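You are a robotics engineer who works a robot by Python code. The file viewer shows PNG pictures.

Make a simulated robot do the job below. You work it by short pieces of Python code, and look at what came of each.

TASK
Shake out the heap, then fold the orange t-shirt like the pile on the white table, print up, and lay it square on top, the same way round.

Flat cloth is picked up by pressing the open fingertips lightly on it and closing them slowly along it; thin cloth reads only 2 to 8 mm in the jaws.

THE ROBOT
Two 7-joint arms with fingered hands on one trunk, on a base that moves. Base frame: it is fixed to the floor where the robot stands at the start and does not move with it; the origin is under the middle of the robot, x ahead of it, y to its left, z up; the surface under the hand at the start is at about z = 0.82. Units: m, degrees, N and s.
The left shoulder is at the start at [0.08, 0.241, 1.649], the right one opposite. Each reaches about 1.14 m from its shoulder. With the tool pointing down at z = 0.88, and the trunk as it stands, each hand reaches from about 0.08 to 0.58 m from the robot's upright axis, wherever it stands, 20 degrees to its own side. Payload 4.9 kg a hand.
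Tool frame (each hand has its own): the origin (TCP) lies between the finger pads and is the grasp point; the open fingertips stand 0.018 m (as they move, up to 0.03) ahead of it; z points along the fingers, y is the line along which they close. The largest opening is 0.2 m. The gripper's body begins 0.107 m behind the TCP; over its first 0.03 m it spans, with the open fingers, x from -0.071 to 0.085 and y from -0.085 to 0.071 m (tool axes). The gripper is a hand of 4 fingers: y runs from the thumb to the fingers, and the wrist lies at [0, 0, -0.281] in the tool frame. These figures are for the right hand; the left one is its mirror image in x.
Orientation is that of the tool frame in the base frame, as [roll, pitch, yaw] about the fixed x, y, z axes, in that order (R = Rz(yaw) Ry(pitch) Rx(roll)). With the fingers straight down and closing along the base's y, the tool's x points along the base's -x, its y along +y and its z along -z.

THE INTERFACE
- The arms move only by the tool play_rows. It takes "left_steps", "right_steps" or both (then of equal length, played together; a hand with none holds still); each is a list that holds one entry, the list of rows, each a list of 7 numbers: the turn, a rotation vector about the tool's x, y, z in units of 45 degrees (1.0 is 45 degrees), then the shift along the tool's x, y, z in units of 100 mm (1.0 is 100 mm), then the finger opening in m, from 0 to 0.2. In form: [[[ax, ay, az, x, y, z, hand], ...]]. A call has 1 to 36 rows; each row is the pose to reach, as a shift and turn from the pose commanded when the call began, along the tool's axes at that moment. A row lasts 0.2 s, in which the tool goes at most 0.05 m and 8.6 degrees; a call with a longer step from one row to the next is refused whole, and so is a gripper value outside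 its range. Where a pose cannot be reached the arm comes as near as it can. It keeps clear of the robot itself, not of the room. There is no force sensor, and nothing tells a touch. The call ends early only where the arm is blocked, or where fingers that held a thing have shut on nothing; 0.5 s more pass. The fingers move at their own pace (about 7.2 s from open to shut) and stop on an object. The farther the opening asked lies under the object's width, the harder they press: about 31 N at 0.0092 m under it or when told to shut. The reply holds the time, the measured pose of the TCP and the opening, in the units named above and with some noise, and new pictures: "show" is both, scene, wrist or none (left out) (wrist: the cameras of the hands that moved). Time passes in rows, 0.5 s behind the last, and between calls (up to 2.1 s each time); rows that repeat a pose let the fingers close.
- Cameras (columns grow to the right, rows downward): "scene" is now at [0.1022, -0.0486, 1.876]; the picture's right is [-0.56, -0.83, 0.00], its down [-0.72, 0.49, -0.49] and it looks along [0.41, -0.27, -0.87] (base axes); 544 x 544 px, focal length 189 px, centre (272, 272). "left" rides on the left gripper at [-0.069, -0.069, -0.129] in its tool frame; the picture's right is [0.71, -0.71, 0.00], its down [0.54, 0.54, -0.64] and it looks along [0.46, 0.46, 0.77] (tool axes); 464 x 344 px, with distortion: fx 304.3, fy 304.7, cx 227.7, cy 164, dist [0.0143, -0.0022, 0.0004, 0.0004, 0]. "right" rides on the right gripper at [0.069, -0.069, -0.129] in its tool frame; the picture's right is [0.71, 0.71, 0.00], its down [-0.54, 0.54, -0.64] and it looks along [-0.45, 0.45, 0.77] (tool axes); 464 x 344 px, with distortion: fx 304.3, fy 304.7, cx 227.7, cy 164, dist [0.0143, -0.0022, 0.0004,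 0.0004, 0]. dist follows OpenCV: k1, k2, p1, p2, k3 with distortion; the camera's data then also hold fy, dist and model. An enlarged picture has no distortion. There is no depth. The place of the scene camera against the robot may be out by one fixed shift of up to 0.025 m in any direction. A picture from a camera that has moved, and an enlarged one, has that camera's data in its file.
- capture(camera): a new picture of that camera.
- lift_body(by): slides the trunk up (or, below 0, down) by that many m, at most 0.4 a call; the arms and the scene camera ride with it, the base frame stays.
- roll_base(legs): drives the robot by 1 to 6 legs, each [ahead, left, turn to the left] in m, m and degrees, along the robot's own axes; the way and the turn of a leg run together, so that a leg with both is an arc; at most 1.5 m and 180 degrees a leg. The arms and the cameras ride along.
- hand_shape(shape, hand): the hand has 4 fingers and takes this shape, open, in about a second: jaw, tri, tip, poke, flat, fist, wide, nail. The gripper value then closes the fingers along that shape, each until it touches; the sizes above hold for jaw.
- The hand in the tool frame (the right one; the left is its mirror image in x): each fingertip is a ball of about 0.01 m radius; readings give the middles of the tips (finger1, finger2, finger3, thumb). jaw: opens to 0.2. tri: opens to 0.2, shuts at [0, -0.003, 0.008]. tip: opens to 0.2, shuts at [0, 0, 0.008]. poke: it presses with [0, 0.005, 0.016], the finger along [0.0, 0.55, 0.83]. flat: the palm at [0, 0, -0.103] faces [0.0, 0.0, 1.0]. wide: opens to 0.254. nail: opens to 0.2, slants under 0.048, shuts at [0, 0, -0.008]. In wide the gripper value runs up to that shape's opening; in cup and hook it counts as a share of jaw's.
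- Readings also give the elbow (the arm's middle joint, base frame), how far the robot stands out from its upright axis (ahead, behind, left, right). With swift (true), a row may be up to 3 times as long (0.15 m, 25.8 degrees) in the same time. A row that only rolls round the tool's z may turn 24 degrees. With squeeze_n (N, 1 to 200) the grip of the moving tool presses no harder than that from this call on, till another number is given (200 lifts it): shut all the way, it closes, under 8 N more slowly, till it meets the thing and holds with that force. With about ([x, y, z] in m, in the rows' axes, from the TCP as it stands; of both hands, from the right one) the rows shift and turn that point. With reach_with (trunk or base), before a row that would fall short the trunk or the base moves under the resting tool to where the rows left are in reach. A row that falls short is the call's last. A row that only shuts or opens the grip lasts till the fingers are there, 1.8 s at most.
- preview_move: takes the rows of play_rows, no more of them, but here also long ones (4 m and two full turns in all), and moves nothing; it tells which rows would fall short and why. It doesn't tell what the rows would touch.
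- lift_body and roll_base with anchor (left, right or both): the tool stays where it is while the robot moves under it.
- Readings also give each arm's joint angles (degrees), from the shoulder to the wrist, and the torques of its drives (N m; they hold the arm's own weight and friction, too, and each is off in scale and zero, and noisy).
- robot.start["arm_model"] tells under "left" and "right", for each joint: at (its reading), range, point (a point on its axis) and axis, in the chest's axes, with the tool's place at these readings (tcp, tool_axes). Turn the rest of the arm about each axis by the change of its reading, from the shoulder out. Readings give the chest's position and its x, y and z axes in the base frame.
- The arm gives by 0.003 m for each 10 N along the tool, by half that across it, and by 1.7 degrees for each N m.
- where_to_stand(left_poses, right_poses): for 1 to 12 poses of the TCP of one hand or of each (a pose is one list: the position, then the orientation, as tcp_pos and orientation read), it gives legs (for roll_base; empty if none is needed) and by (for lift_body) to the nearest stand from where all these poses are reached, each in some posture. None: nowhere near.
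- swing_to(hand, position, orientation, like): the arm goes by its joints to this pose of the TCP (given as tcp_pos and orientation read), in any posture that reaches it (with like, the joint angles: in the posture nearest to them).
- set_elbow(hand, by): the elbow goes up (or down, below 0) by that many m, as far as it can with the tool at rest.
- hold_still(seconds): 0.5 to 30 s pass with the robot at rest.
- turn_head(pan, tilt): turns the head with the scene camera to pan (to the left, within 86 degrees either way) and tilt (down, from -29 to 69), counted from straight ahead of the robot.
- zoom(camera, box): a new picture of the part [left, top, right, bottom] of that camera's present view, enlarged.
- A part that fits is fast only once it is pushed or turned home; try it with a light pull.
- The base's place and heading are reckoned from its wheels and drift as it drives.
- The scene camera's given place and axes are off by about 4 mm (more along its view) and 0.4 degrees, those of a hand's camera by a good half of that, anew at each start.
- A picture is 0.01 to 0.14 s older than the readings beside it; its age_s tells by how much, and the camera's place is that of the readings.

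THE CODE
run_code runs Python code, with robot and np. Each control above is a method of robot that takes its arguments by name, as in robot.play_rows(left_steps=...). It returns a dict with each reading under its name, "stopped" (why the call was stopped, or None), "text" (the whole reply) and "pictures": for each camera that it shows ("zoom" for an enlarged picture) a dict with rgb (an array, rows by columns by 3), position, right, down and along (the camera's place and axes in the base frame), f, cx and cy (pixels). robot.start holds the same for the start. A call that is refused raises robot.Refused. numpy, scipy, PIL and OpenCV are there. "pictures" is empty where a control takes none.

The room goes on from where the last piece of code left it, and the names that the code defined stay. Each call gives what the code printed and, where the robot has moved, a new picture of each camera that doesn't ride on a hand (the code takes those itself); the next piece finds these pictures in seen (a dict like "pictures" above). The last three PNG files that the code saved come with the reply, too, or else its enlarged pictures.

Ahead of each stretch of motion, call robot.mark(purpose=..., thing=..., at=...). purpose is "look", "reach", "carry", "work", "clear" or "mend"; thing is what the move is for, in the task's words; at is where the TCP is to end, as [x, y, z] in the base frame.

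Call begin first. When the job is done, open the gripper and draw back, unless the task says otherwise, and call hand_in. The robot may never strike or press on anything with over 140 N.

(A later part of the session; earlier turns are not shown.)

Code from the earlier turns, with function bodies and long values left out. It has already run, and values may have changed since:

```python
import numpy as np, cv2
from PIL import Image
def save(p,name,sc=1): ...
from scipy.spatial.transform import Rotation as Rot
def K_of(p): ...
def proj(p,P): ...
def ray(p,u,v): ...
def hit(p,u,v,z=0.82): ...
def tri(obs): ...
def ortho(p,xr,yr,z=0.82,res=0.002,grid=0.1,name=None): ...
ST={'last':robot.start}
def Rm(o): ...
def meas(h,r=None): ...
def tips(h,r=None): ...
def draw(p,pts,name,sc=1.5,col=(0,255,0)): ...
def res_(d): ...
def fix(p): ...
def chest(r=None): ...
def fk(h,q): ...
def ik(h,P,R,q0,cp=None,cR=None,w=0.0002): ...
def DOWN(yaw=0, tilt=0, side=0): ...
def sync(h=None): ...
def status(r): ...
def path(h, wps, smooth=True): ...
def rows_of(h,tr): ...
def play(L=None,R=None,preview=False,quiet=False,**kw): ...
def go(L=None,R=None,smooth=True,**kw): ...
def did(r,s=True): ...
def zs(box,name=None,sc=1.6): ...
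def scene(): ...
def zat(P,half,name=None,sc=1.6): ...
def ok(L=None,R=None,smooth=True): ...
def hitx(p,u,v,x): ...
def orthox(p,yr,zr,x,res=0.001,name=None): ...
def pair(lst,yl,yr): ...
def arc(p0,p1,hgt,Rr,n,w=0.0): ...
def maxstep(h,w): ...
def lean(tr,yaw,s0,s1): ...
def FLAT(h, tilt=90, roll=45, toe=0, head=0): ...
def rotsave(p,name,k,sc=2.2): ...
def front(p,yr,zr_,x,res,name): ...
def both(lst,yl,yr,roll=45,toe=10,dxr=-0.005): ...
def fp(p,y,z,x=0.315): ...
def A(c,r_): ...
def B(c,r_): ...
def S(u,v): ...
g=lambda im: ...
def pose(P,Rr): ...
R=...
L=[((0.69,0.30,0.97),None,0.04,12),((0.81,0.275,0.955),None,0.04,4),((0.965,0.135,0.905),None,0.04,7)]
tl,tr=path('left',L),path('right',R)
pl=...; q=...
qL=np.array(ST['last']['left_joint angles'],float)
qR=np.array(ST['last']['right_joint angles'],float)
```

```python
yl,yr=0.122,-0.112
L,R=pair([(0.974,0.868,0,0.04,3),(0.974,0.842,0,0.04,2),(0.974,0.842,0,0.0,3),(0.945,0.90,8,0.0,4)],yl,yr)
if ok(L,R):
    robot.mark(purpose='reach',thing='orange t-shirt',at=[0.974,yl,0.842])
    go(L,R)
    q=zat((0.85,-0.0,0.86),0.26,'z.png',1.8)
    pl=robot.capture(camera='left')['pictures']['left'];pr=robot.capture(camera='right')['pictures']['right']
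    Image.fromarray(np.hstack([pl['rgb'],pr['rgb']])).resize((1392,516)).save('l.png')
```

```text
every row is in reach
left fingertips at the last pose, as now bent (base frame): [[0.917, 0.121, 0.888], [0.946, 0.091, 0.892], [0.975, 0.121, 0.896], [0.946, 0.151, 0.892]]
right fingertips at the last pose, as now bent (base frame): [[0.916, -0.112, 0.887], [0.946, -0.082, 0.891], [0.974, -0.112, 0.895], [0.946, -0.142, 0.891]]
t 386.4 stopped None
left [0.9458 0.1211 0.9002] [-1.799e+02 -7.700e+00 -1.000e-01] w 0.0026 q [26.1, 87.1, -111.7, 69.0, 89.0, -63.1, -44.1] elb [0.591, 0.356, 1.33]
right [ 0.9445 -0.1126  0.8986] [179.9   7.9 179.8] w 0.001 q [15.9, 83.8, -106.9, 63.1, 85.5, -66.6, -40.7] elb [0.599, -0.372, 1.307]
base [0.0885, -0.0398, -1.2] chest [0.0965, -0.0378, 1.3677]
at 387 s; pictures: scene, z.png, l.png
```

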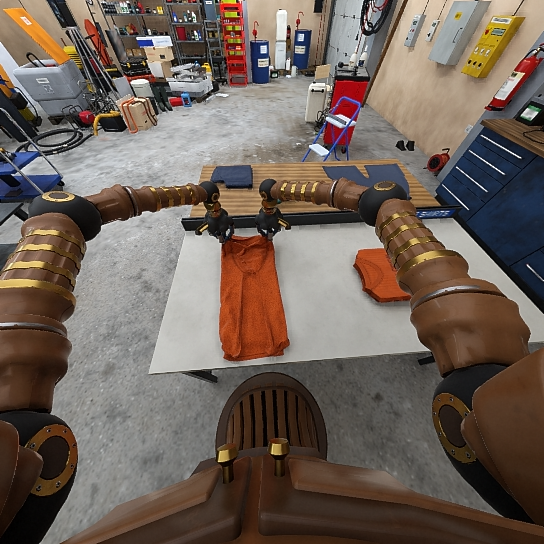

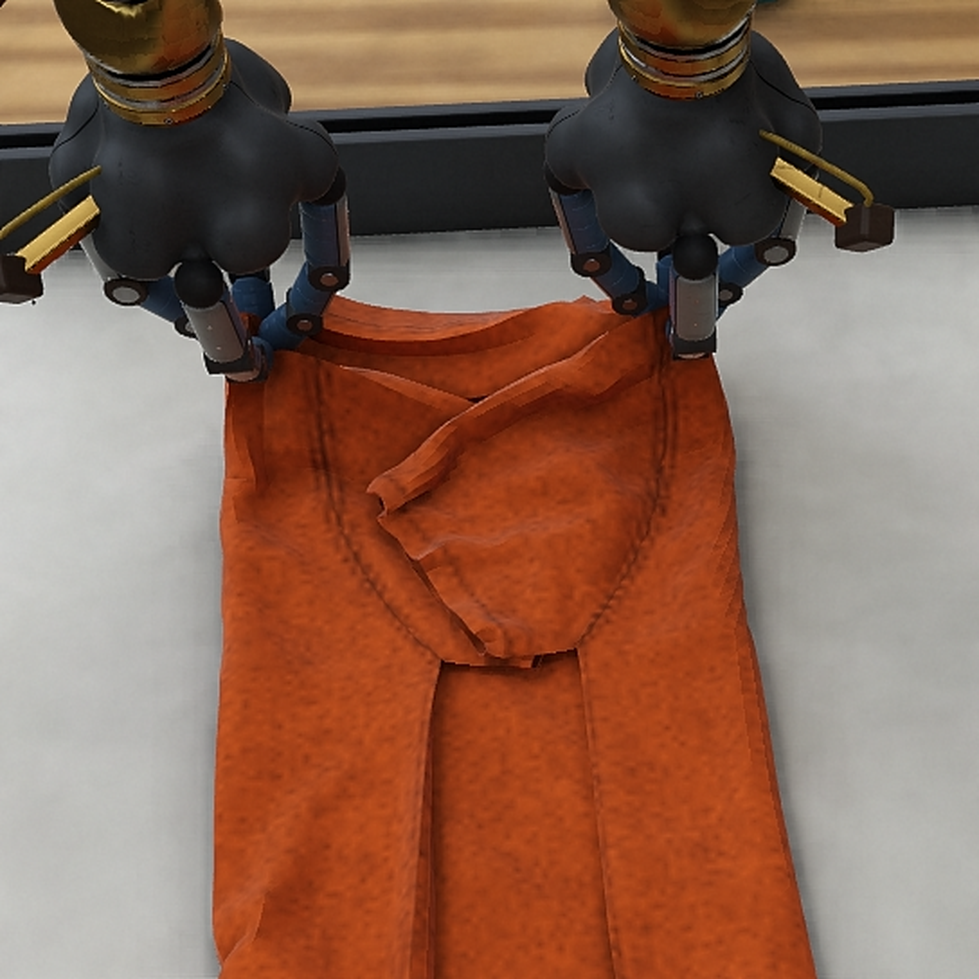

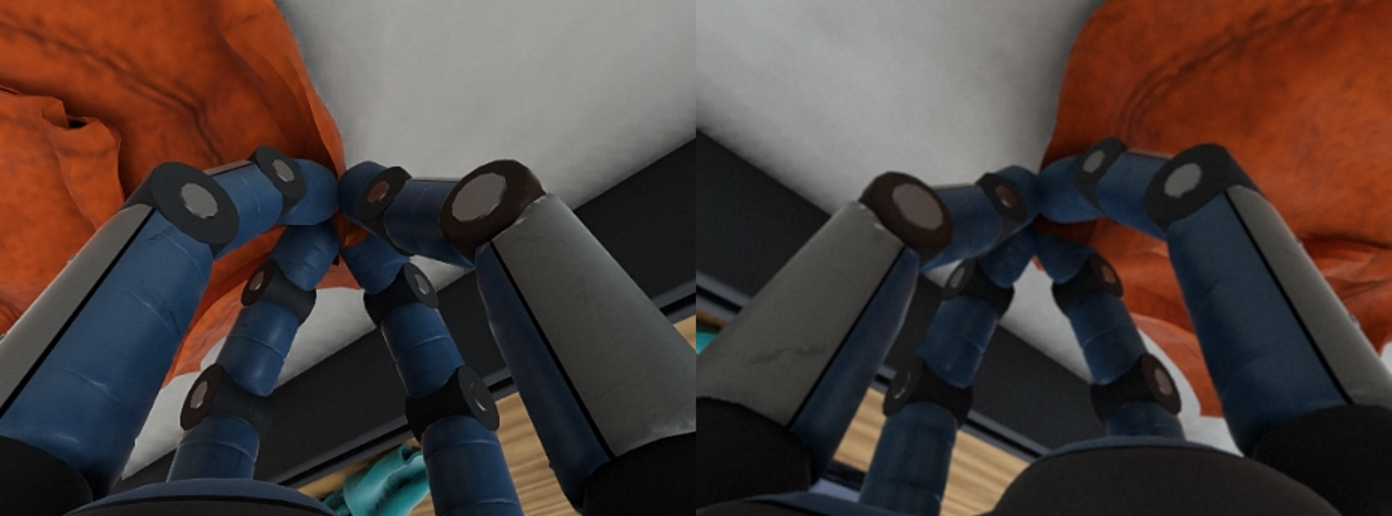

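```python
L,R=pair([(0.85,1.01,24,0.0,5),(0.735,1.095,40,0.0,5)],yl,yr)
if ok(L,R):
    robot.mark(purpose='work',thing='orange t-shirt',at=[0.335,yl,0.872])
    go(L,R)
    r=robot.roll_base(legs=[[-0.45,0.025,0]],anchor='both');ST['last']=r;status(r)
    print(r['text'][:300])
    q=zat((0.62,-0.0,0.92),0.4,'z.png',1.8)
```

```text
every row is in reach
left fingertips at the last pose, as now bent (base frame): [[0.731, 0.12, 1.08], [0.742, 0.108, 1.088], [0.751, 0.119, 1.097], [0.74, 0.133, 1.089]]
right fingertips at the last pose, as now bent (base frame): [[0.727, -0.112, 1.081], [0.742, -0.101, 1.089], [0.749, -0.11, 1.096], [0.74, -0.12, 1.087]]
t 392.1 stopped None
left [0.7342 0.1213 1.0954] [-179.9  -39.8   -0.2] w 0.0026 q [48.7, 106.6, -108.0, 137.6, 45.3, -70.2, 14.3] elb [0.492, 0.494, 1.484]
right [ 0.7339 -0.1127  1.0943] [-179.8   39.9  180. ] w 0.001 q [34.5, 101.8, -105.5, 132.4, 47.6, -79.0, 16.8] elb [0.545, -0.504, 1.449]
base [0.0886, -0.0398, -1.2] chest [0.0936, -0.0379, 1.3687]
t 401.8 stopped None
left [0.7446 0.1158 1.095 ] [-179.9  -40.    -0.4] w 0.0026 q [12.5, 91.2, -104.5, 41.5, 76.5, -47.5, -49.5] elb [0.178, 0.282, 1.371]
right [ 0.7428 -0.1173  1.0935] [-179.9   39.8  179.6] w 0.001 q [6.2, 89.2, -100.5, 34.7, 75.0, -48.8, -52.8] elb [0.169, -0.264, 1.358]
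base [-0.3532, -0.0035, -1.4] chest [-0.3444, -0.0035, 1.3716]
time: 401.8
left_tcp_pos: [0.7446, 0.1158, 1.095]
left_orientation: [-179.9, -40.0, -0.4]
left_width: 0.0026
left_shape: jaw
left_fingertips: [[-0.0134, 0.0009, 0.0097], [-0.0001, 0.0124, 0.0084], [0.0124, 0.0023, 0.0097], [0.0002, -0.0121, 0.0073]]
left_joint angles: [12.5, 91.2, -104.5, 41.5, 76.5
at 402 s; pictures: scene, z.png
```

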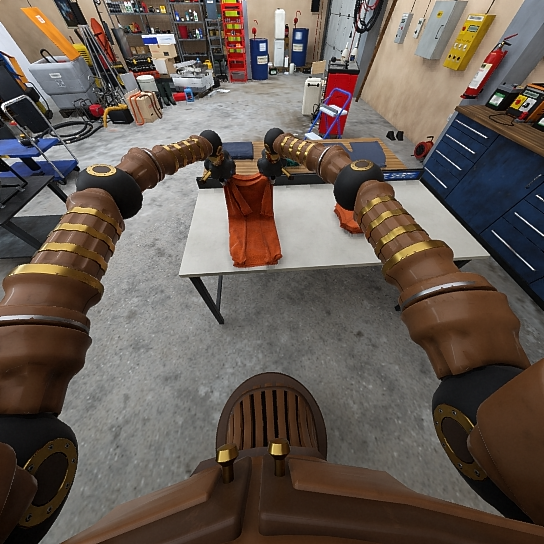

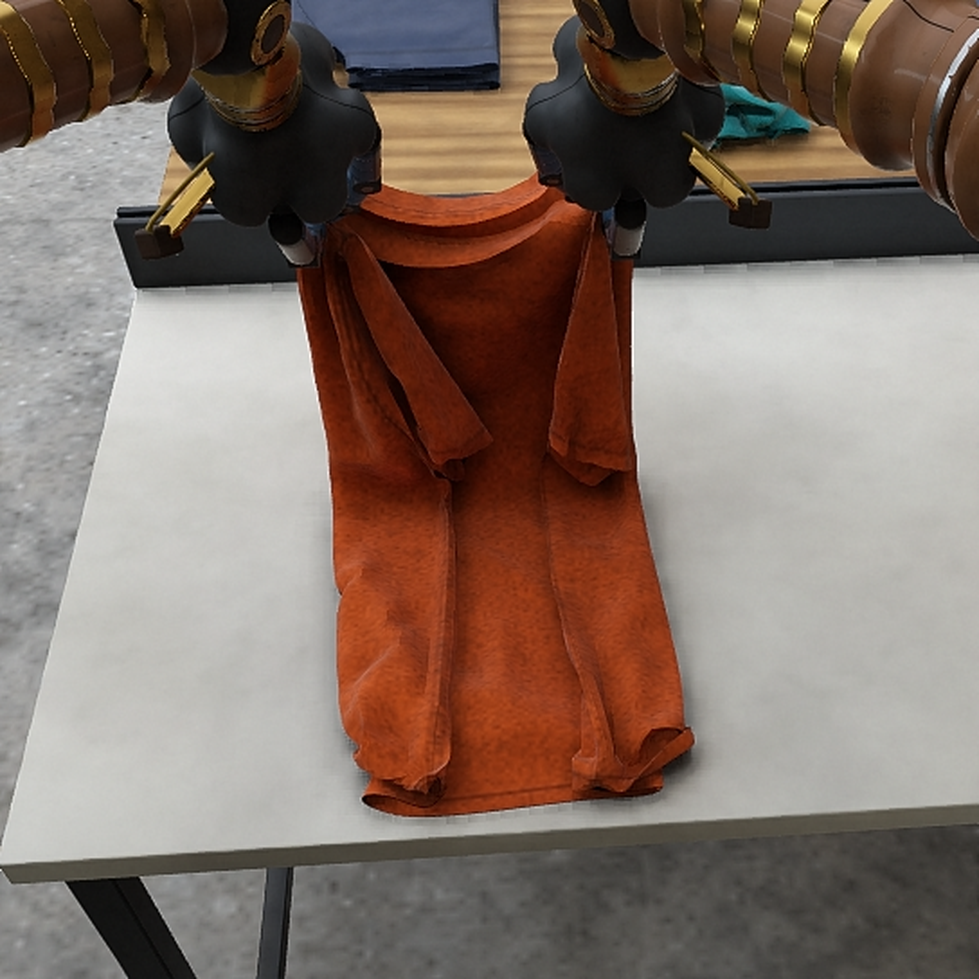

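```python
sync()
q2=zat((0.5,0.0,0.83),0.25)
ortho(q2,(0.3,0.75),(-0.25,0.25),z=0.828,res=0.0006,grid=0.025,name='o.png')
pl=robot.capture(camera='left')['pictures']['left'];pr=robot.capture(camera='right')['pictures']['right']
Image.fromarray(np.hstack([pl['rgb'],pr['rgb']])).resize((1392,516)).save('l.png')
q3=zat((0.68,0.0,0.97),0.19,'z.png',1.8)
```

```text
at 403 s; pictures: o.png, l.png, z.png
```

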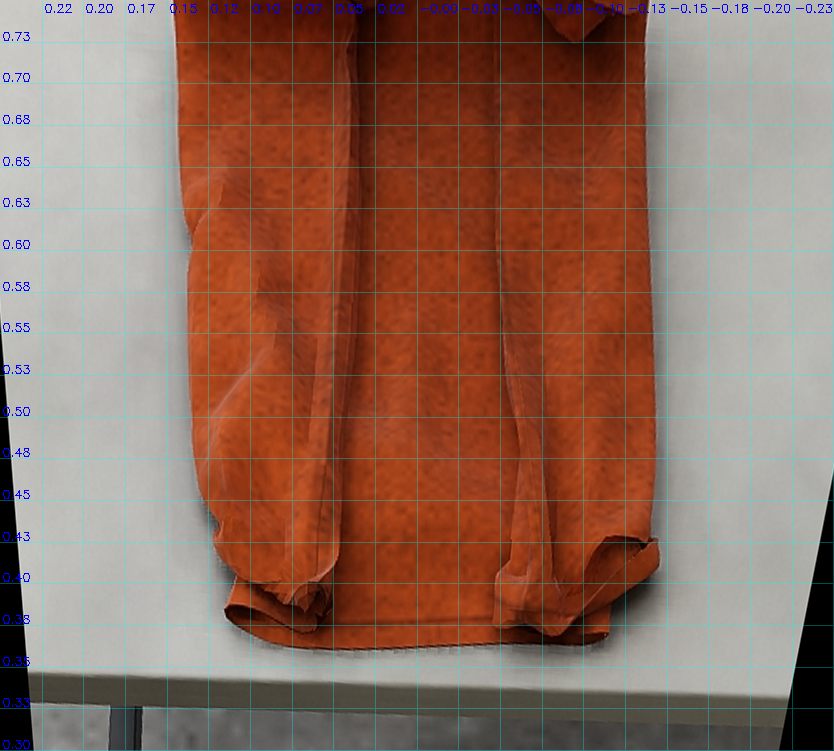

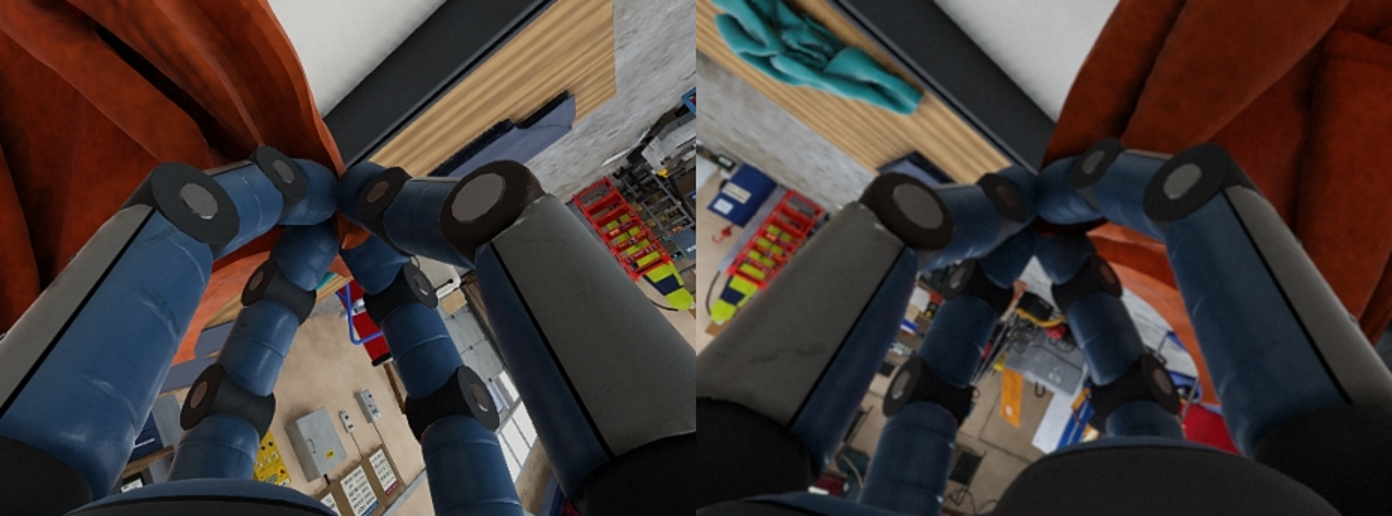

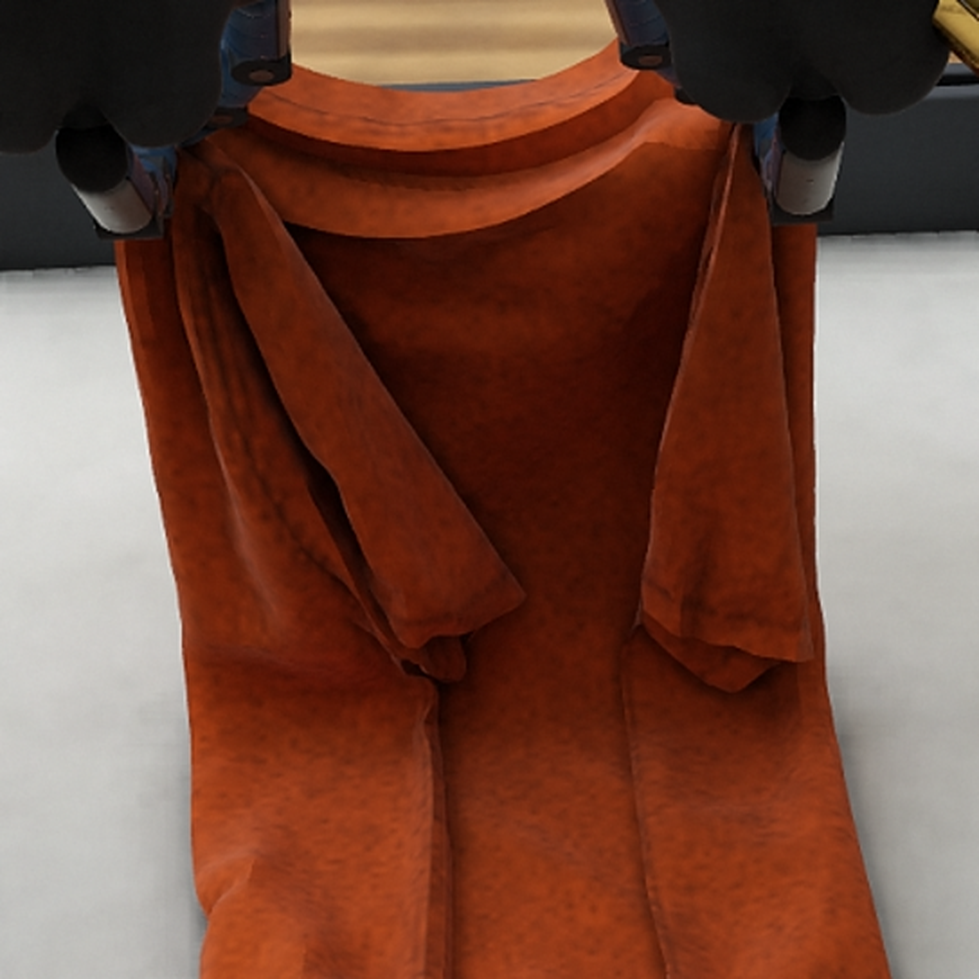

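```python
yl,yr=0.116,-0.119
L=[((0.655,0.112,1.09),DOWN(180,44),0.0,3),((0.52,0.108,1.0),DOWN(180,53),0.0,5),((0.41,0.113,0.925),DOWN(180,61),0.0,4),((0.36,yl,0.885),DOWN(180,66),0.0,3)]
R=[((0.655,-0.123,1.09),DOWN(0,44),0.0,3),((0.52,-0.127,1.0),DOWN(0,53),0.0,5),((0.41,-0.122,0.925),DOWN(0,61),0.0,4),((0.36,yr,0.885),DOWN(0,66),0.0,3)]
print(maxstep('left',L),maxstep('right',R))
if ok(L,R):
    robot.mark(purpose='work',thing='orange t-shirt',at=[0.36,yl,0.885])
    go(L,R)
    q=zat((0.52,-0.0,0.85),0.26,'z.png',1.8)
    ortho(q,(0.28,0.78),(-0.25,0.25),z=0.845,res=0.0006,grid=0.025,name='o.png')
    pl=robot.capture(camera='left')['pictures']['left'];pr=robot.capture(camera='right')['pictures']['right']
    Image.fromarray(np.hstack([pl['rgb'],pr['rgb']])).resize((1392,516)).save('l.png')
```

```text
0.0357203097209045 0.0357203097209045
every row is in reach
left fingertips at the last pose, as now bent (base frame): [[0.363, 0.116, 0.868], [0.368, 0.104, 0.88], [0.373, 0.115, 0.892], [0.367, 0.129, 0.881]]
right fingertips at the last pose, as now bent (base frame): [[0.359, -0.12, 0.87], [0.368, -0.108, 0.882], [0.371, -0.117, 0.892], [0.367, -0.127, 0.88]]
t 407.0 stopped None
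left [0.3598 0.1174 0.8845] [-179.9  -66.    -0.3] w 0.0026 q [40.0, 73.1, -132.3, 114.7, -14.9, -80.8, 26.1] elb [0.079, 0.473, 1.214]
right [ 0.3596 -0.1183  0.8837] [-180.    66.1 -180. ] w 0.001 q [38.2, 69.9, -129.2, 112.9, -15.6, -79.5, 22.2] elb [0.058, -0.483, 1.193]
base [-0.3532, -0.0035, -1.4] chest [-0.3478, -0.0036, 1.3707]
at 408 s; pictures: scene, z.png, o.png, l.png
```

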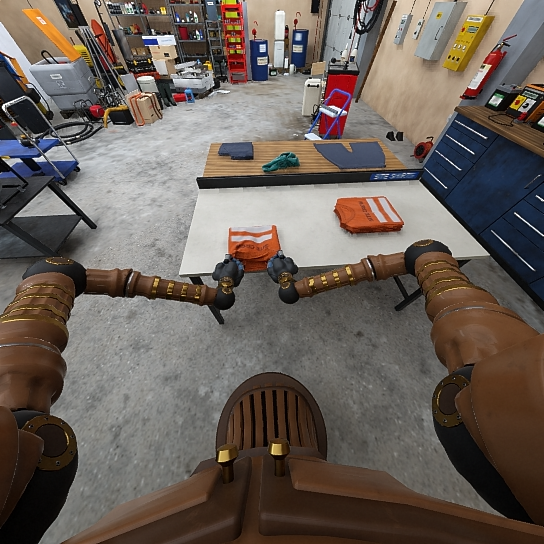

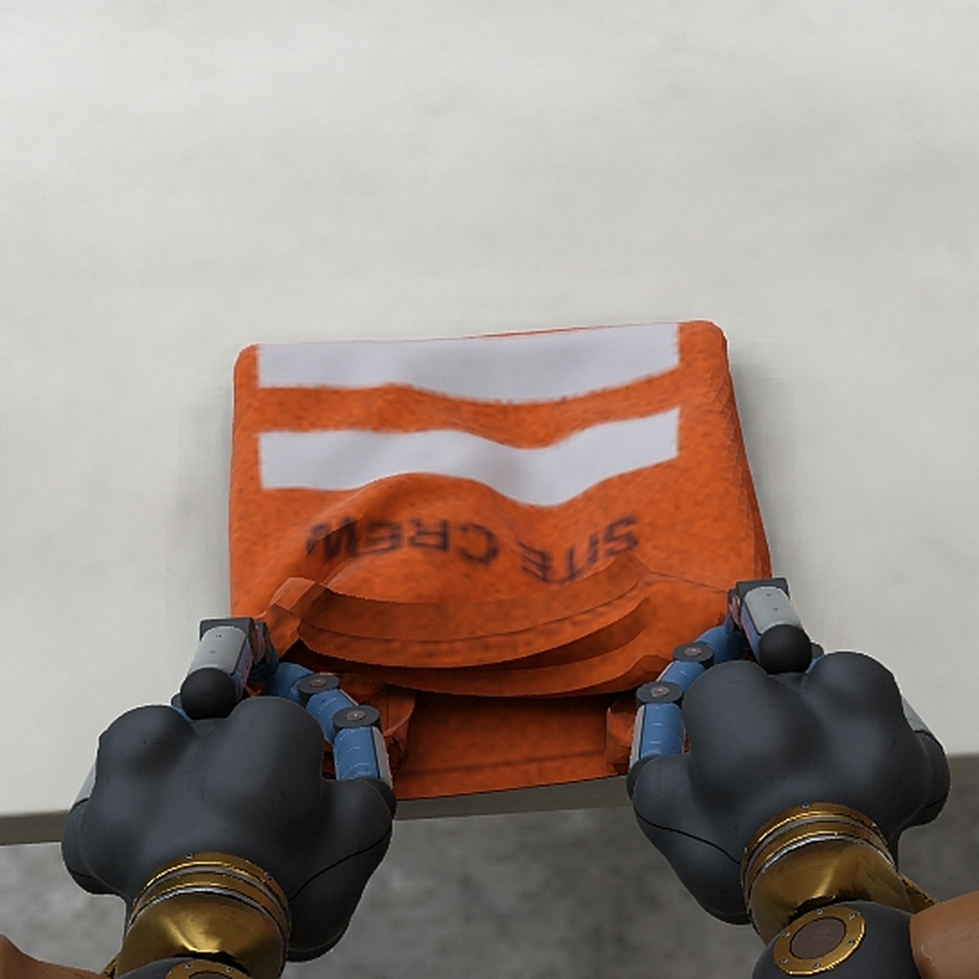

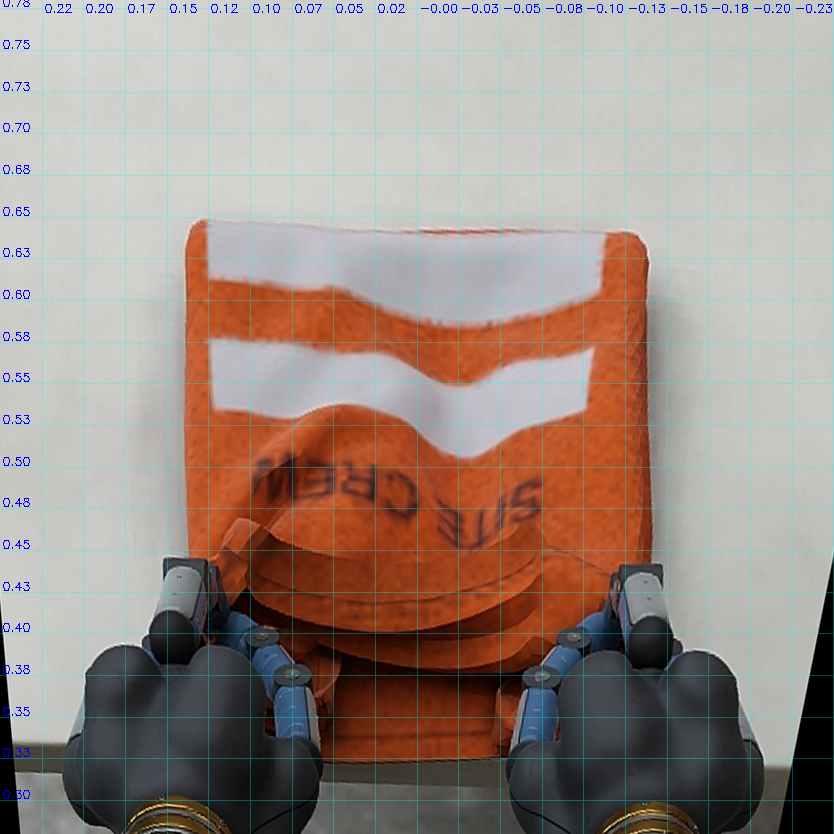

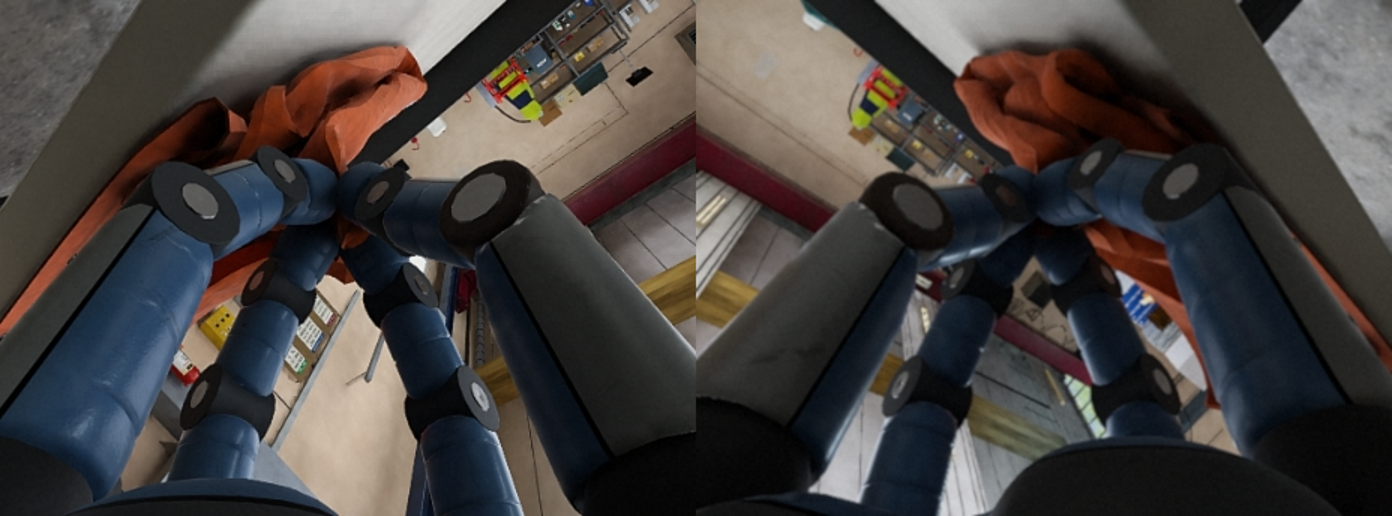

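```python
qL0=np.array(ST['last']['left_joint angles'],float);qR0=np.array(ST['last']['right_joint angles'],float)
def PAIR(c,head,tilt,half=0.10,toe=10):
    # both hands on one edge: middle c, edge turned by head, fingers tilted by tilt (0 down, 90 along head), toed in within the cloth's plane
    out={}
    Rz=Rot.from_euler('z',head,degrees=True)
    for h,sg in (('left',1),('right',-1)):
        Rr=Rz*Rot.from_euler('y',-(tilt-90),degrees=True)*FLAT(h,90,45,toe)
        out[h]=(np.array(c,float)+Rz.apply([0,sg*half,0]),Rr)
    return out
def trial(bx,by,hd,cz,seq,q0=None,verbose=True):
    cR=Rot.from_euler('z',hd,degrees=True).as_matrix();cp=np.array([bx,by,cz])+cR@[0.005,0,0]
    ql,qr=q0 if q0 else (qL0,qR0)
    for c,head,tilt in seq:
        P=PAIR(c,head,tilt)
        ql,e,el=ik('left',*P['left'],ql,cp,cR);qr,e2,er=ik('right',*P['right'],qr,cp,cR)
        if verbose: print('  ',np.round(c,2),head,tilt,'|',e,ql,el,'|',e2,qr,er)
    return ql,qr
q0=trial(-0.35,0,0,1.37,[((0.32,0,0.835),0,88),((0.40,0,1.0),0,60),((0.45,0,1.15),0,30),((0.42,0,1.25),0,10)])
for bx,by,hd in [(0.05,-0.75,25),(0.05,-0.45,0),(0.05,-0.85,40)]:
    print(bx,by,hd);Rz=Rot.from_euler('z',hd,degrees=True);c0=np.array([bx,by,0])+Rz.apply([0.77,0,1.25])
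    trial(bx,by,hd,1.37,[(c0,hd,10),((0.72,-0.7,1.25),(hd+90)/2,0),((0.69,-0.86,1.22),90,-10),((0.69,-0.72,1.06),90,-35),((0.69,-0.57,0.905),90,-58)],q0)
```

```text
   [0.32 0.   0.84] 0 88 | 0.0 [  36.2   62.1 -145.    99.5  -49.4  -86.    -5.3] [0.05  0.449 1.131] | 0.0 [  37.4   61.8 -145.    99.5  -50.4  -85.2   -5.2] [ 0.045 -0.449  1.131]
   [0.4 0.  1. ] 0 60 | 0.0 [  37.4   92.8 -126.2  120.6    2.3  -63.8  -15.7] [0.105 0.49  1.368] | 0.0 [  38.1   93.  -126.5  120.7    1.7  -63.2  -15.2] [ 0.102 -0.487  1.371]
   [0.45 0.   1.15] 0 30 | 0.0 [ 40.2  97.6 -94.3 104.8  72.1 -62.8 -66.6] [0.094 0.5   1.427] | 0.0 [ 41.1  97.8 -94.5 105.1  72.4 -62.1 -67. ] [ 0.09  -0.497  1.43 ]
   [0.42 0.   1.25] 0 10 | 0.0 [ 35.4 101.5 -83.2  89.9  99.1 -83.  -80. ] [0.109 0.465 1.464] | 0.0 [ 36.2 101.6 -83.4  90.2  99.5 -82.5 -80.6] [ 0.106 -0.462  1.467]
0.05 -0.75 25
   [ 0.75 -0.42  1.25] 25 10 | 0.0 [ 35.4 101.5 -83.2  89.9  99.1 -83.  -80. ] [ 0.27  -0.135  1.464] | 0.0 [ 36.2 101.6 -83.4  90.2  99.5 -82.5 -80.6] [ 0.658 -0.976  1.467]
   [ 0.72 -0.7   1.25] 57.5 0 | 0.0 [ 13.  109.4 -87.5 101.2 104.5 -80.2 -13.6] [ 0.375 -0.268  1.521] | 0.0 [  55.3   97.3  -78.2   91.4  108.1 -100.5 -127.8] [ 0.624 -1.12   1.438]
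   [ 0.69 -0.86  1.22] 90 -10 | 0.0 [ -8.2 109.6 -93.   98.7 100.6 -73.   37.9] [ 0.434 -0.412  1.519] | 0.0 [  60.1   97.8  -82.6   95.5  103.  -110.1 -161.7] [ 0.607 -1.152  1.438]
   [ 0.69 -0.72  1.06] 90 -35 | 0.0 [  21.8   88.2 -100.1  114.8   87.9  -45.7   25. ] [ 0.354 -0.197  1.349] | 0.0 [  29.9   91.8 -104.    77.2   94.3 -113.  -150.6] [ 0.671 -0.93   1.377]
   [ 0.69 -0.57  0.9 ] 90 -58 | 0.0 [  47.2   55.2 -100.9   97.   107.5  -52.8  -30.9] [ 0.169 -0.162  1.109] | 0.0395 [ -14.4   74.5 -133.5   13.8  102.4 -113.  -170. ] [ 0.531 -0.64   1.225]
0.05 -0.45 0
   [ 0.82 -0.45  1.25] 0 10 | 0.0 [ 35.4 101.5 -83.2  89.9  99.1 -83.  -80. ] [0.509 0.015 1.464] | 0.0 [ 36.2 101.6 -83.4  90.2  99.5 -82.5 -80.6] [ 0.506 -0.912  1.467]
   [ 0.72 -0.7   1.25] 45.0 0 | 0.0 [  8.3 109.3 -89.4  95.1 102.8 -81.6  -2.8] [ 0.552 -0.185  1.519] | 0.0 [  47.1   97.9  -80.2   77.5  105.9 -103.4 -146.1] [ 0.46  -0.983  1.441]
   [ 0.69 -0.86  1.22] 90 -10 | 0.0 [-21.  106.1 -97.2  72.3  97.2 -79.   49. ] [ 0.516 -0.398  1.491] | 0.0979 [  49.8   95.3  -81.4   91.    90.  -111.4 -170. ] [ 0.447 -1.     1.421]
   [ 0.69 -0.72  1.06] 90 -35 | 0.0 [ 12.4  85.3 -97.7 111.9  63.3 -53.4  65.6] [ 0.573 -0.15   1.329] | 0.0072 [  23.9   98.5 -113.3   78.3   89.9 -102.7 -170. ] [ 0.551 -0.832  1.422]
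   [ 0.69 -0.57  0.9 ] 90 -58 | 0.0 [  43.4   67.8 -120.   114.3   46.4  -16.5   50.2] [0.45  0.047 1.182] | 0.0099 [ -12.5   79.5 -132.5   37.    89.9 -107.  -170. ] [ 0.547 -0.563  1.263]
0.05 -0.85 40
   [ 0.64 -0.36  1.25] 40 10 | 0.0 [ 35.4 101.5 -83.2  89.9  99.1 -83.  -80. ] [ 0.103 -0.199  1.464] | 0.0 [ 36.2 101.6 -83.4  90.2  99.5 -82.5 -80.6] [ 0.696 -0.911  1.467]
   [ 0.72 -0.7   1.25] 65.0 0 | 0.0 [  3.7 107.5 -88.1  93.2 103.5 -81.9 -19.9] [ 0.289 -0.347  1.507] | 0.0 [  64.6   96.7  -77.4   93.6  108.  -101.  -127.4] [ 0.682 -1.129  1.434]
   [ 0.69 -0.86  1.22] 90 -10 | 0.0 [-11.6 107.3 -91.3  96.9 101.5 -73.8  24.6] [ 0.348 -0.445  1.503] | 0.0 [  72.1   96.7  -81.   100.9  105.  -110.3 -152.6] [ 0.66  -1.182  1.431]
   [ 0.69 -0.72  1.06] 90 -35 | 0.0 [ 14.7  83.1 -95.  103.9  99.  -54.2   2.1] [ 0.244 -0.274  1.314] | 0.0 [  40.7   91.8 -103.8   78.9   97.6 -113.  -144.2] [ 0.711 -0.946  1.377]
   [ 0.69 -0.57  0.9 ] 90 -58 | 0.0 [ 27.4  55.9 -89.6  77.4 115.  -66.5 -44.2] [ 0.135 -0.285  1.12 ] | 0.0447 [  -5.1   75.1 -145.    12.5  117.2 -113.  -167.9] [ 0.546 -0.664  1.225]
at 408 s; pictures: none, as the robot has not moved
```

```python
def PAIR(c,head,tilt,half=0.10,toe=10,rolls=(45,-45)):
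    out={}
    Rz=Rot.from_euler('z',head,degrees=True)
    for h,sg,ro in (('left',1,rolls[0]),('right',-1,rolls[1])):
        Rr=Rz*Rot.from_euler('y',-(tilt-90),degrees=True)*FLAT(h,90,ro,toe)
        out[h]=(np.array(c,float)+Rz.apply([0,sg*half,0]),Rr)
    return out
def trial(bx,by,hd,cz,seq,q0=None,verbose=True,rolls=(45,-45)):
    cR=Rot.from_euler('z',hd,degrees=True).as_matrix();cp=np.array([bx,by,cz])+cR@[0.005,0,0]
    ql,qr=q0 if q0 else (qL0,qR0)
    for c,head,tilt in seq:
        P=PAIR(c,head,tilt,rolls=rolls)
        ql,e,el=ik('left',*P['left'],ql,cp,cR);qr,e2,er=ik('right',*P['right'],qr,cp,cR)
        if verbose: print('  ',np.round(c,2),head,tilt,'|',e,ql,el,'|',e2,qr,er)
    return ql,qr
for ro in (45,-45,135):
    Rr=FLAT('right',90,ro,10);print(ro,'cam offset',np.round(Rr.apply([0.069,-0.069,-0.129]),3))
rolls=(45,-45)
q0=trial(-0.35,0,0,1.33,[((0.32,0,0.835),0,88),((0.40,0,1.0),0,60),((0.45,0,1.15),0,30),((0.42,0,1.25),0,10)],rolls=rolls)
for bx,by,hd in [(0.08,-0.3,0),(0.08,-0.4,0),(0.08,-0.3,-15),(0.08,-0.35,15)]:
    print(bx,by,hd);Rz=Rot.from_euler('z',hd,degrees=True);c0=np.array([bx,by,0])+Rz.apply([0.77,0,1.25])
    trial(bx,by,hd,1.33,[(c0,hd,10),((0.72,-0.65,1.25),(hd+90)/2,0),((0.69,-0.86,1.22),90,-20),((0.69,-0.72,1.06),90,-38),((0.69,-0.57,0.905),90,-55)],q0,rolls=rolls)
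```

```text
45 cam offset [-0.11  -0.118  0.   ]
-45 cam offset [-0.127 -0.022 -0.098]
135 cam offset [-0.127 -0.022  0.098]
   [0.32 0.   0.84] 0 88 | 0.0 [  35.3   66.9 -145.   105.7  -46.   -88.7   -6.5] [0.069 0.455 1.124] | 0.0 [  46.5   59.8 -140.1  105.7  -54.4  -78.5   75.8] [ 0.004 -0.488  1.08 ]
   [0.4 0.  1. ] 0 60 | 0.0 [  37.7   97.6 -124.   123.4    6.5  -63.6  -15.5] [0.103 0.49  1.367] | 0.0 [  43.3   89.7 -118.2  123.6    6.3  -64.    63.7] [ 0.08  -0.517  1.311]
   [0.45 0.   1.15] 0 30 | 0.0 [ 40.5  99.5 -90.8 104.3  75.6 -65.3 -68.4] [0.091 0.5   1.404] | 0.0 [ 41.2  94.7 -86.8 104.6  72.8 -69.7  19.6] [ 0.091 -0.5    1.372]
   [0.42 0.   1.25] 0 10 | 0.0 [ 34.8 103.6 -80.7  87.7 101.1 -85.9 -80.8] [0.108 0.458 1.442] | 0.0 [ 35.  100.2 -77.   88.   97.8 -89.3   9.3] [ 0.111 -0.455  1.421]
0.08 -0.3 0
   [ 0.85 -0.3   1.25] 0 10 | 0.0 [ 34.8 103.6 -80.7  87.7 101.1 -85.9 -80.8] [0.538 0.158 1.442] | 0.0 [ 35.  100.2 -77.   88.   97.8 -89.3   9.3] [ 0.541 -0.755  1.421]
   [ 0.72 -0.65  1.25] 45.0 0 | 0.0 [ -5.2 110.8 -89.5  83.5 103.9 -85.7  -0.7] [ 0.571 -0.134  1.491] | 0.0 [  54.4   96.8  -73.4   76.4  103.1 -111.2  -63.2] [ 0.449 -0.874  1.398]
   [ 0.69 -0.86  1.22] 90 -20 | 0.0 [-38.6 103.8 -96.1  47.6  95.5 -74.5  43.7] [ 0.473 -0.359  1.434] | 0.0 [  55.4  102.9  -88.2   75.2   86.4 -111.3 -116.3] [ 0.44  -0.872  1.434]
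   [ 0.69 -0.72  1.06] 90 -38 | 0.0 [ -5.6  87.4 -94.4  98.   64.  -53.2  70.7] [ 0.6   -0.14   1.308] | 0.0 [  41.7   93.6 -101.2   86.9   74.7 -113.   -89.4] [ 0.52  -0.804  1.353]
   [ 0.69 -0.57  0.9 ] 90 -55 | 0.0 [  24.2   62.4 -107.4  112.4   34.4  -33.9   67.2] [0.532 0.068 1.113] | 0.0 [  14.9   83.3 -118.5   69.1   73.6 -113.   -73.8] [ 0.596 -0.616  1.261]
0.08 -0.4 0
   [ 0.85 -0.4   1.25] 0 10 | 0.0 [ 34.8 103.6 -80.7  87.7 101.1 -85.9 -80.8] [0.538 0.058 1.442] | 0.0 [ 35.  100.2 -77.   88.   97.8 -89.3   9.3] [ 0.541 -0.855  1.421]
   [ 0.72 -0.65  1.25] 45.0 0 | 0.0 [  8.9 114.1 -87.8  97.3 107.5 -81.9  -0.8] [ 0.568 -0.133  1.515] | 0.0 [  48.9   96.5  -72.7   81.9  104.9 -109.5  -51.8] [ 0.48  -0.945  1.396]
   [ 0.69 -0.86  1.22] 90 -20 | 0.0 [-21.7 108.6 -96.2  74.4  97.4 -70.7  53.9] [ 0.538 -0.351  1.47 ] | 0.0 [  50.5  103.7  -87.9   81.2   91.1 -113.  -104.8] [ 0.467 -0.945  1.44 ]
   [ 0.69 -0.72  1.06] 90 -38 | 0.0 [  6.8  89.8 -97.  111.7  62.9 -51.5  73.4] [ 0.608 -0.143  1.325] | 0.0 [  32.3   95.7 -103.8   85.7   82.1 -113.   -81. ] [ 0.557 -0.841  1.367]
   [ 0.69 -0.57  0.9 ] 90 -55 | 0.0 [  37.4   67.7 -114.9  120.    36.8  -28.4   64. ] [0.506 0.062 1.144] | 0.0 [   2.7   83.3 -120.2   59.8   80.9 -113.   -72.5] [ 0.602 -0.622  1.26 ]
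0.08 -0.3 -15
   [ 0.82 -0.5   1.25] -15 10 | 0.0 [ 34.8 103.6 -80.7  87.7 101.1 -85.9 -80.8] [0.641 0.024 1.442] | 0.0 [ 35.  100.2 -77.   88.   97.8 -89.3   9.3] [ 0.408 -0.859  1.421]
   [ 0.72 -0.65  1.25] 37.5 0 | 0.0 [ 16.1 113.5 -87.8  95.9 107.  -82.5  -1.8] [ 0.629 -0.117  1.511] | 0.0 [  32.8   98.7  -76.3   64.1  102.2 -109.3  -61.8] [ 0.421 -0.849  1.41 ]
   [ 0.69 -0.86  1.22] 90 -20 | 0.0 [-18.  107.3 -97.3  65.5  95.8 -72.7  56.2] [ 0.557 -0.351  1.46 ] | 0.0 [  30.2  103.5  -92.6   59.3   85.7 -109.2 -122.5] [ 0.431 -0.829  1.436]
   [ 0.69 -0.72  1.06] 90 -38 | 0.0 [ 11.1  89.4 -96.5 108.9  58.7 -55.4  81.8] [ 0.663 -0.156  1.321] | 0.0 [  18.4   94.  -103.5   71.8   74.6 -109.9  -96.3] [ 0.49  -0.762  1.354]
   [ 0.69 -0.57  0.9 ] 90 -55 | 0.0 [  42.9   63.6 -113.9  121.8   23.   -37.1   78.4] [0.586 0.066 1.116] | 0.0 [  -7.6   79.  -113.2   49.2   66.1 -112.1  -86.5] [ 0.533 -0.568  1.231]
0.08 -0.35 15
   [ 0.82 -0.15  1.25] 15 10 | 0.0 [ 34.8 103.6 -80.7  87.7 101.1 -85.9 -80.8] [0.404 0.211 1.442] | 0.0 [ 35.  100.2 -77.   88.   97.8 -89.3   9.3] [ 0.643 -0.67   1.421]
   [ 0.72 -0.65  1.25] 52.5 0 | 0.0 [-18.1 109.9 -89.9  78.7 102.7 -86.9  -0. ] [ 0.51  -0.157  1.484] | 0.0 [  72.6   94.7  -70.4   88.3  104.8 -113.   -61.4] [ 0.489 -0.913  1.383]
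   [ 0.69 -0.86  1.22] 90 -20 | 0.0 [-48.4 103.1 -94.6  47.   96.  -74.5  37.9] [ 0.434 -0.368  1.429] | 0.0 [  77.1  102.8  -85.3   89.1   89.4 -113.  -108.4] [ 0.458 -0.924  1.435]
   [ 0.69 -0.72  1.06] 90 -38 | 0.0 [-15.2  87.  -93.8  95.1  69.5 -50.7  60.6] [ 0.539 -0.136  1.305] | 0.0 [  59.9   96.  -102.8   98.8   79.9 -113.   -80.2] [ 0.562 -0.844  1.371]
   [ 0.69 -0.57  0.9 ] 90 -55 | 0.0 [  12.6   65.7 -106.8  107.1   49.2  -27.7   53.3] [0.469 0.058 1.136] | 0.0 [  31.    85.9 -121.4   80.7   80.1 -113.   -63.3] [ 0.655 -0.647  1.279]
at 408 s; pictures: none, as the robot has not moved
```

```python
yl,yr=0.119,-0.116
L,R=pair([(0.42,0.96,60,0.0,4),(0.56,1.06,50,0.0,5),(0.70,1.10,40,0.0,5),(0.745,1.09,38,0.0,2)],yl,yr)
print(maxstep('left',L))
if ok(L,R):
    robot.mark(purpose='mend',thing='orange t-shirt',at=[0.975,yl,0.85])
    go(L,R)
    r=robot.roll_base(legs=[[0.44,-0.005,0]],anchor='both');did(r)
    q=zat((0.62,-0.0,0.9),0.4,'z.png',1.8)
    ortho(q,(0.3,0.8),(-0.25,0.25),z=0.828,res=0.0006,grid=0.025,name='o.png')
```

```text
0.037398368822811265
every row is in reach
left fingertips at the last pose, as now bent (base frame): [[0.739, 0.119, 1.075], [0.75, 0.107, 1.083], [0.76, 0.118, 1.091], [0.749, 0.131, 1.084]]
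right fingertips at the last pose, as now bent (base frame): [[0.736, -0.117, 1.079], [0.751, -0.105, 1.084], [0.758, -0.114, 1.091], [0.749, -0.124, 1.083]]
t 412.5 stopped None
left [0.7435 0.1197 1.0898] [ 1.798e+02 -3.830e+01 -1.000e-01] w 0.0026 q [11.7, 90.5, -103.5, 39.0, 78.3, -48.7, -52.4] elb [0.179, 0.276, 1.367]
right [ 0.7501 -0.115   1.0891] [ 180.   38. -180.] w 0.001 q [0.7, 87.2, -95.3, 22.5, 77.3, -50.0, -62.9] elb [0.168, -0.221, 1.347]
base [-0.3532, -0.0034, -1.4] chest [-0.3444, -0.0033, 1.3728]
t 421.7 stopped None
left [0.7399 0.1186 1.0911] [179.9 -37.8  -0.3] w 0.0026 q [45.4, 107.2, -108.7, 134.8, 48.3, -69.0, 14.6] elb [0.508, 0.492, 1.491]
right [ 0.7415 -0.1162  1.0906] [-180.    38.1  179.8] w 0.001 q [37.5, 100.6, -104.9, 130.8, 48.7, -76.4, 12.1] elb [0.525, -0.508, 1.443]
base [0.0889, -0.0165, -1.8] chest [0.0899, -0.0175, 1.3715]
at 422 s; pictures: scene, z.png, o.png
```

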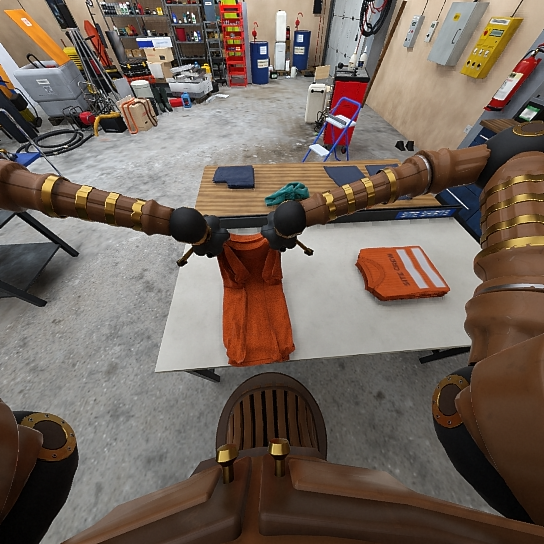

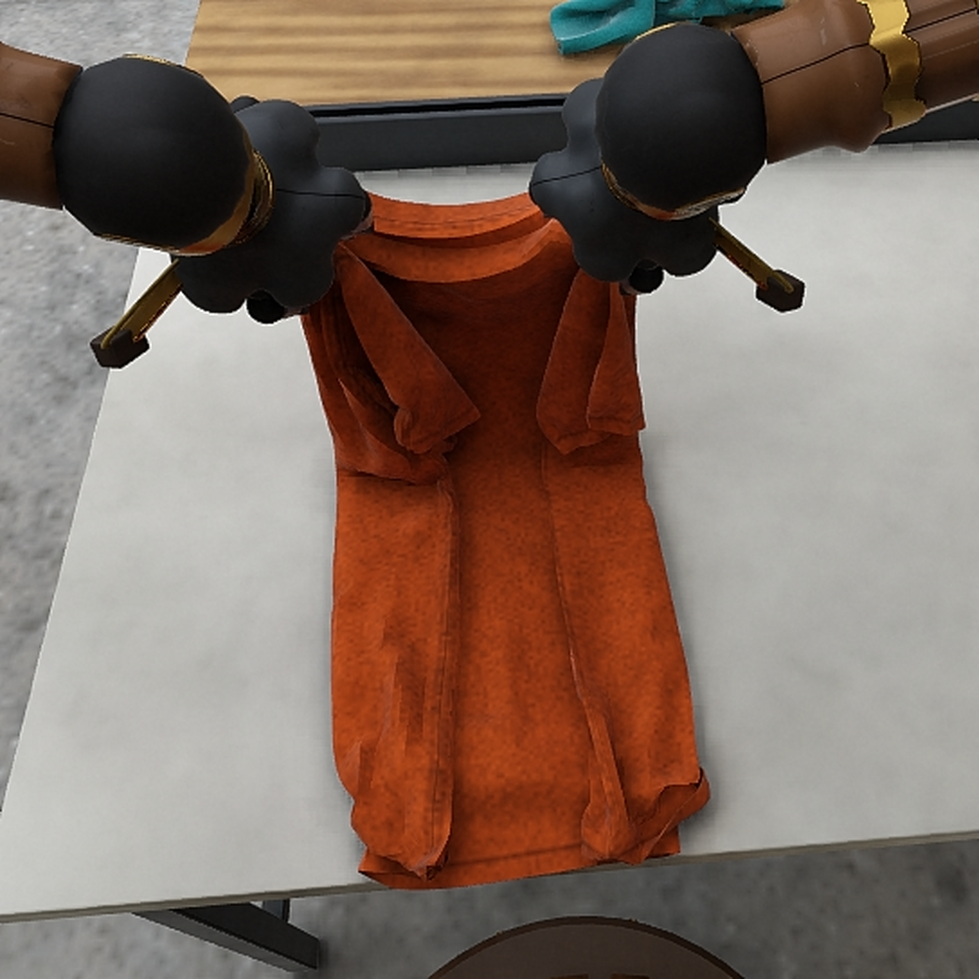

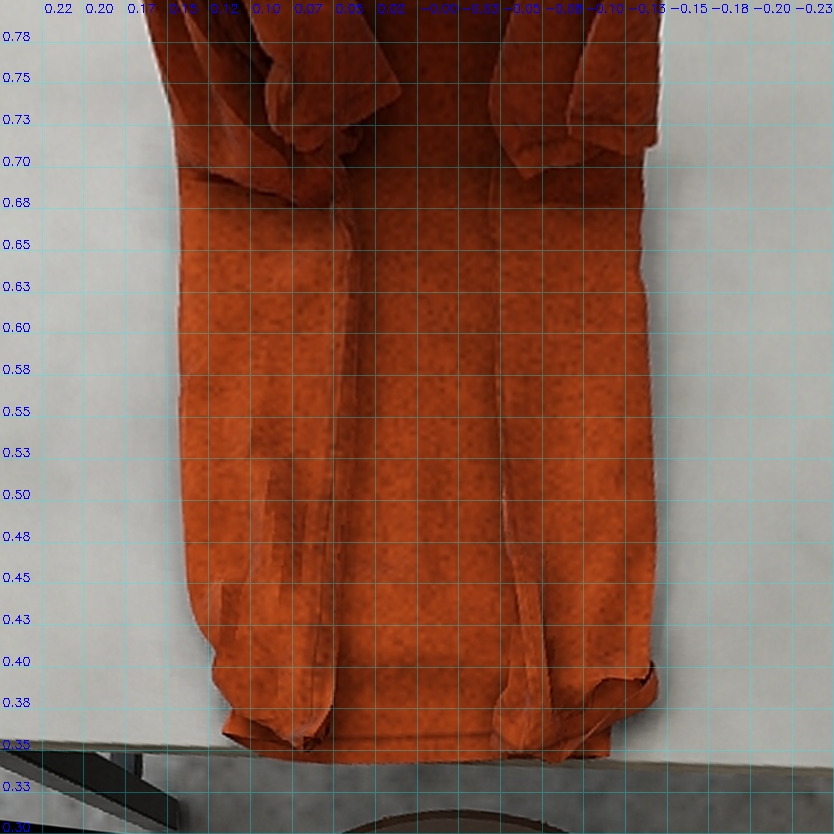

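```python
yl,yr=0.121,-0.114
L,R=pair([(0.85,1.01,24,0.0,4),(0.945,0.92,8,0.0,4),(0.982,0.872,2,0.0,3),(0.977,0.848,0,0.0,2),(0.977,0.848,0,0.035,3),(0.965,0.90,0,0.04,3)],yl,yr)
L+=[((0.92,0.17,0.94),None,0.045,3)];R+=[((0.92,-0.165,0.94),None,0.045,3)]
print(maxstep('left',L))
if ok(L,R):
    go(L,R)
    q=zat((0.72,-0.0,0.83),0.38,'z.png',1.8)
    ortho(q,(0.7,1.08),(-0.22,0.22),z=0.834,res=0.0005,grid=0.02,name='o.png')
    pl=robot.capture(camera='left')['pictures']['left'];pr=robot.capture(camera='right')['pictures']['right']
    Image.fromarray(np.hstack([pl['rgb'],pr['rgb']])).resize((1392,516)).save('l.png')
```

```text
0.0353003274289729
every row is in reach
left fingertips at the last pose, as now bent (base frame): [[0.91, 0.169, 0.931], [0.923, 0.158, 0.93], [0.936, 0.168, 0.93], [0.923, 0.182, 0.931]]
right fingertips at the last pose, as now bent (base frame): [[0.907, -0.166, 0.936], [0.922, -0.154, 0.931], [0.932, -0.163, 0.932], [0.92, -0.173, 0.931]]
t 430.1 stopped None
left [0.9221 0.1699 0.9401] [ 1.8e+02  1.0e-01 -1.0e-01] w 0.0449 q [28.4, 89.9, -110.5, 67.8, 97.8, -70.9, -50.4] elb [0.586, 0.389, 1.355]
right [ 0.9197 -0.1658  0.9407] [-1.798e+02  1.000e-01  1.799e+02] w 0.0451 q [21.5, 85.5, -103.4, 63.8, 91.5, -75.8, -48.7] elb [0.582, -0.398, 1.325]
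base [0.0888, -0.0165, -1.8] chest [0.0923, -0.0176, 1.3697]
at 430 s; pictures: scene, z.png, o.png, l.png
```

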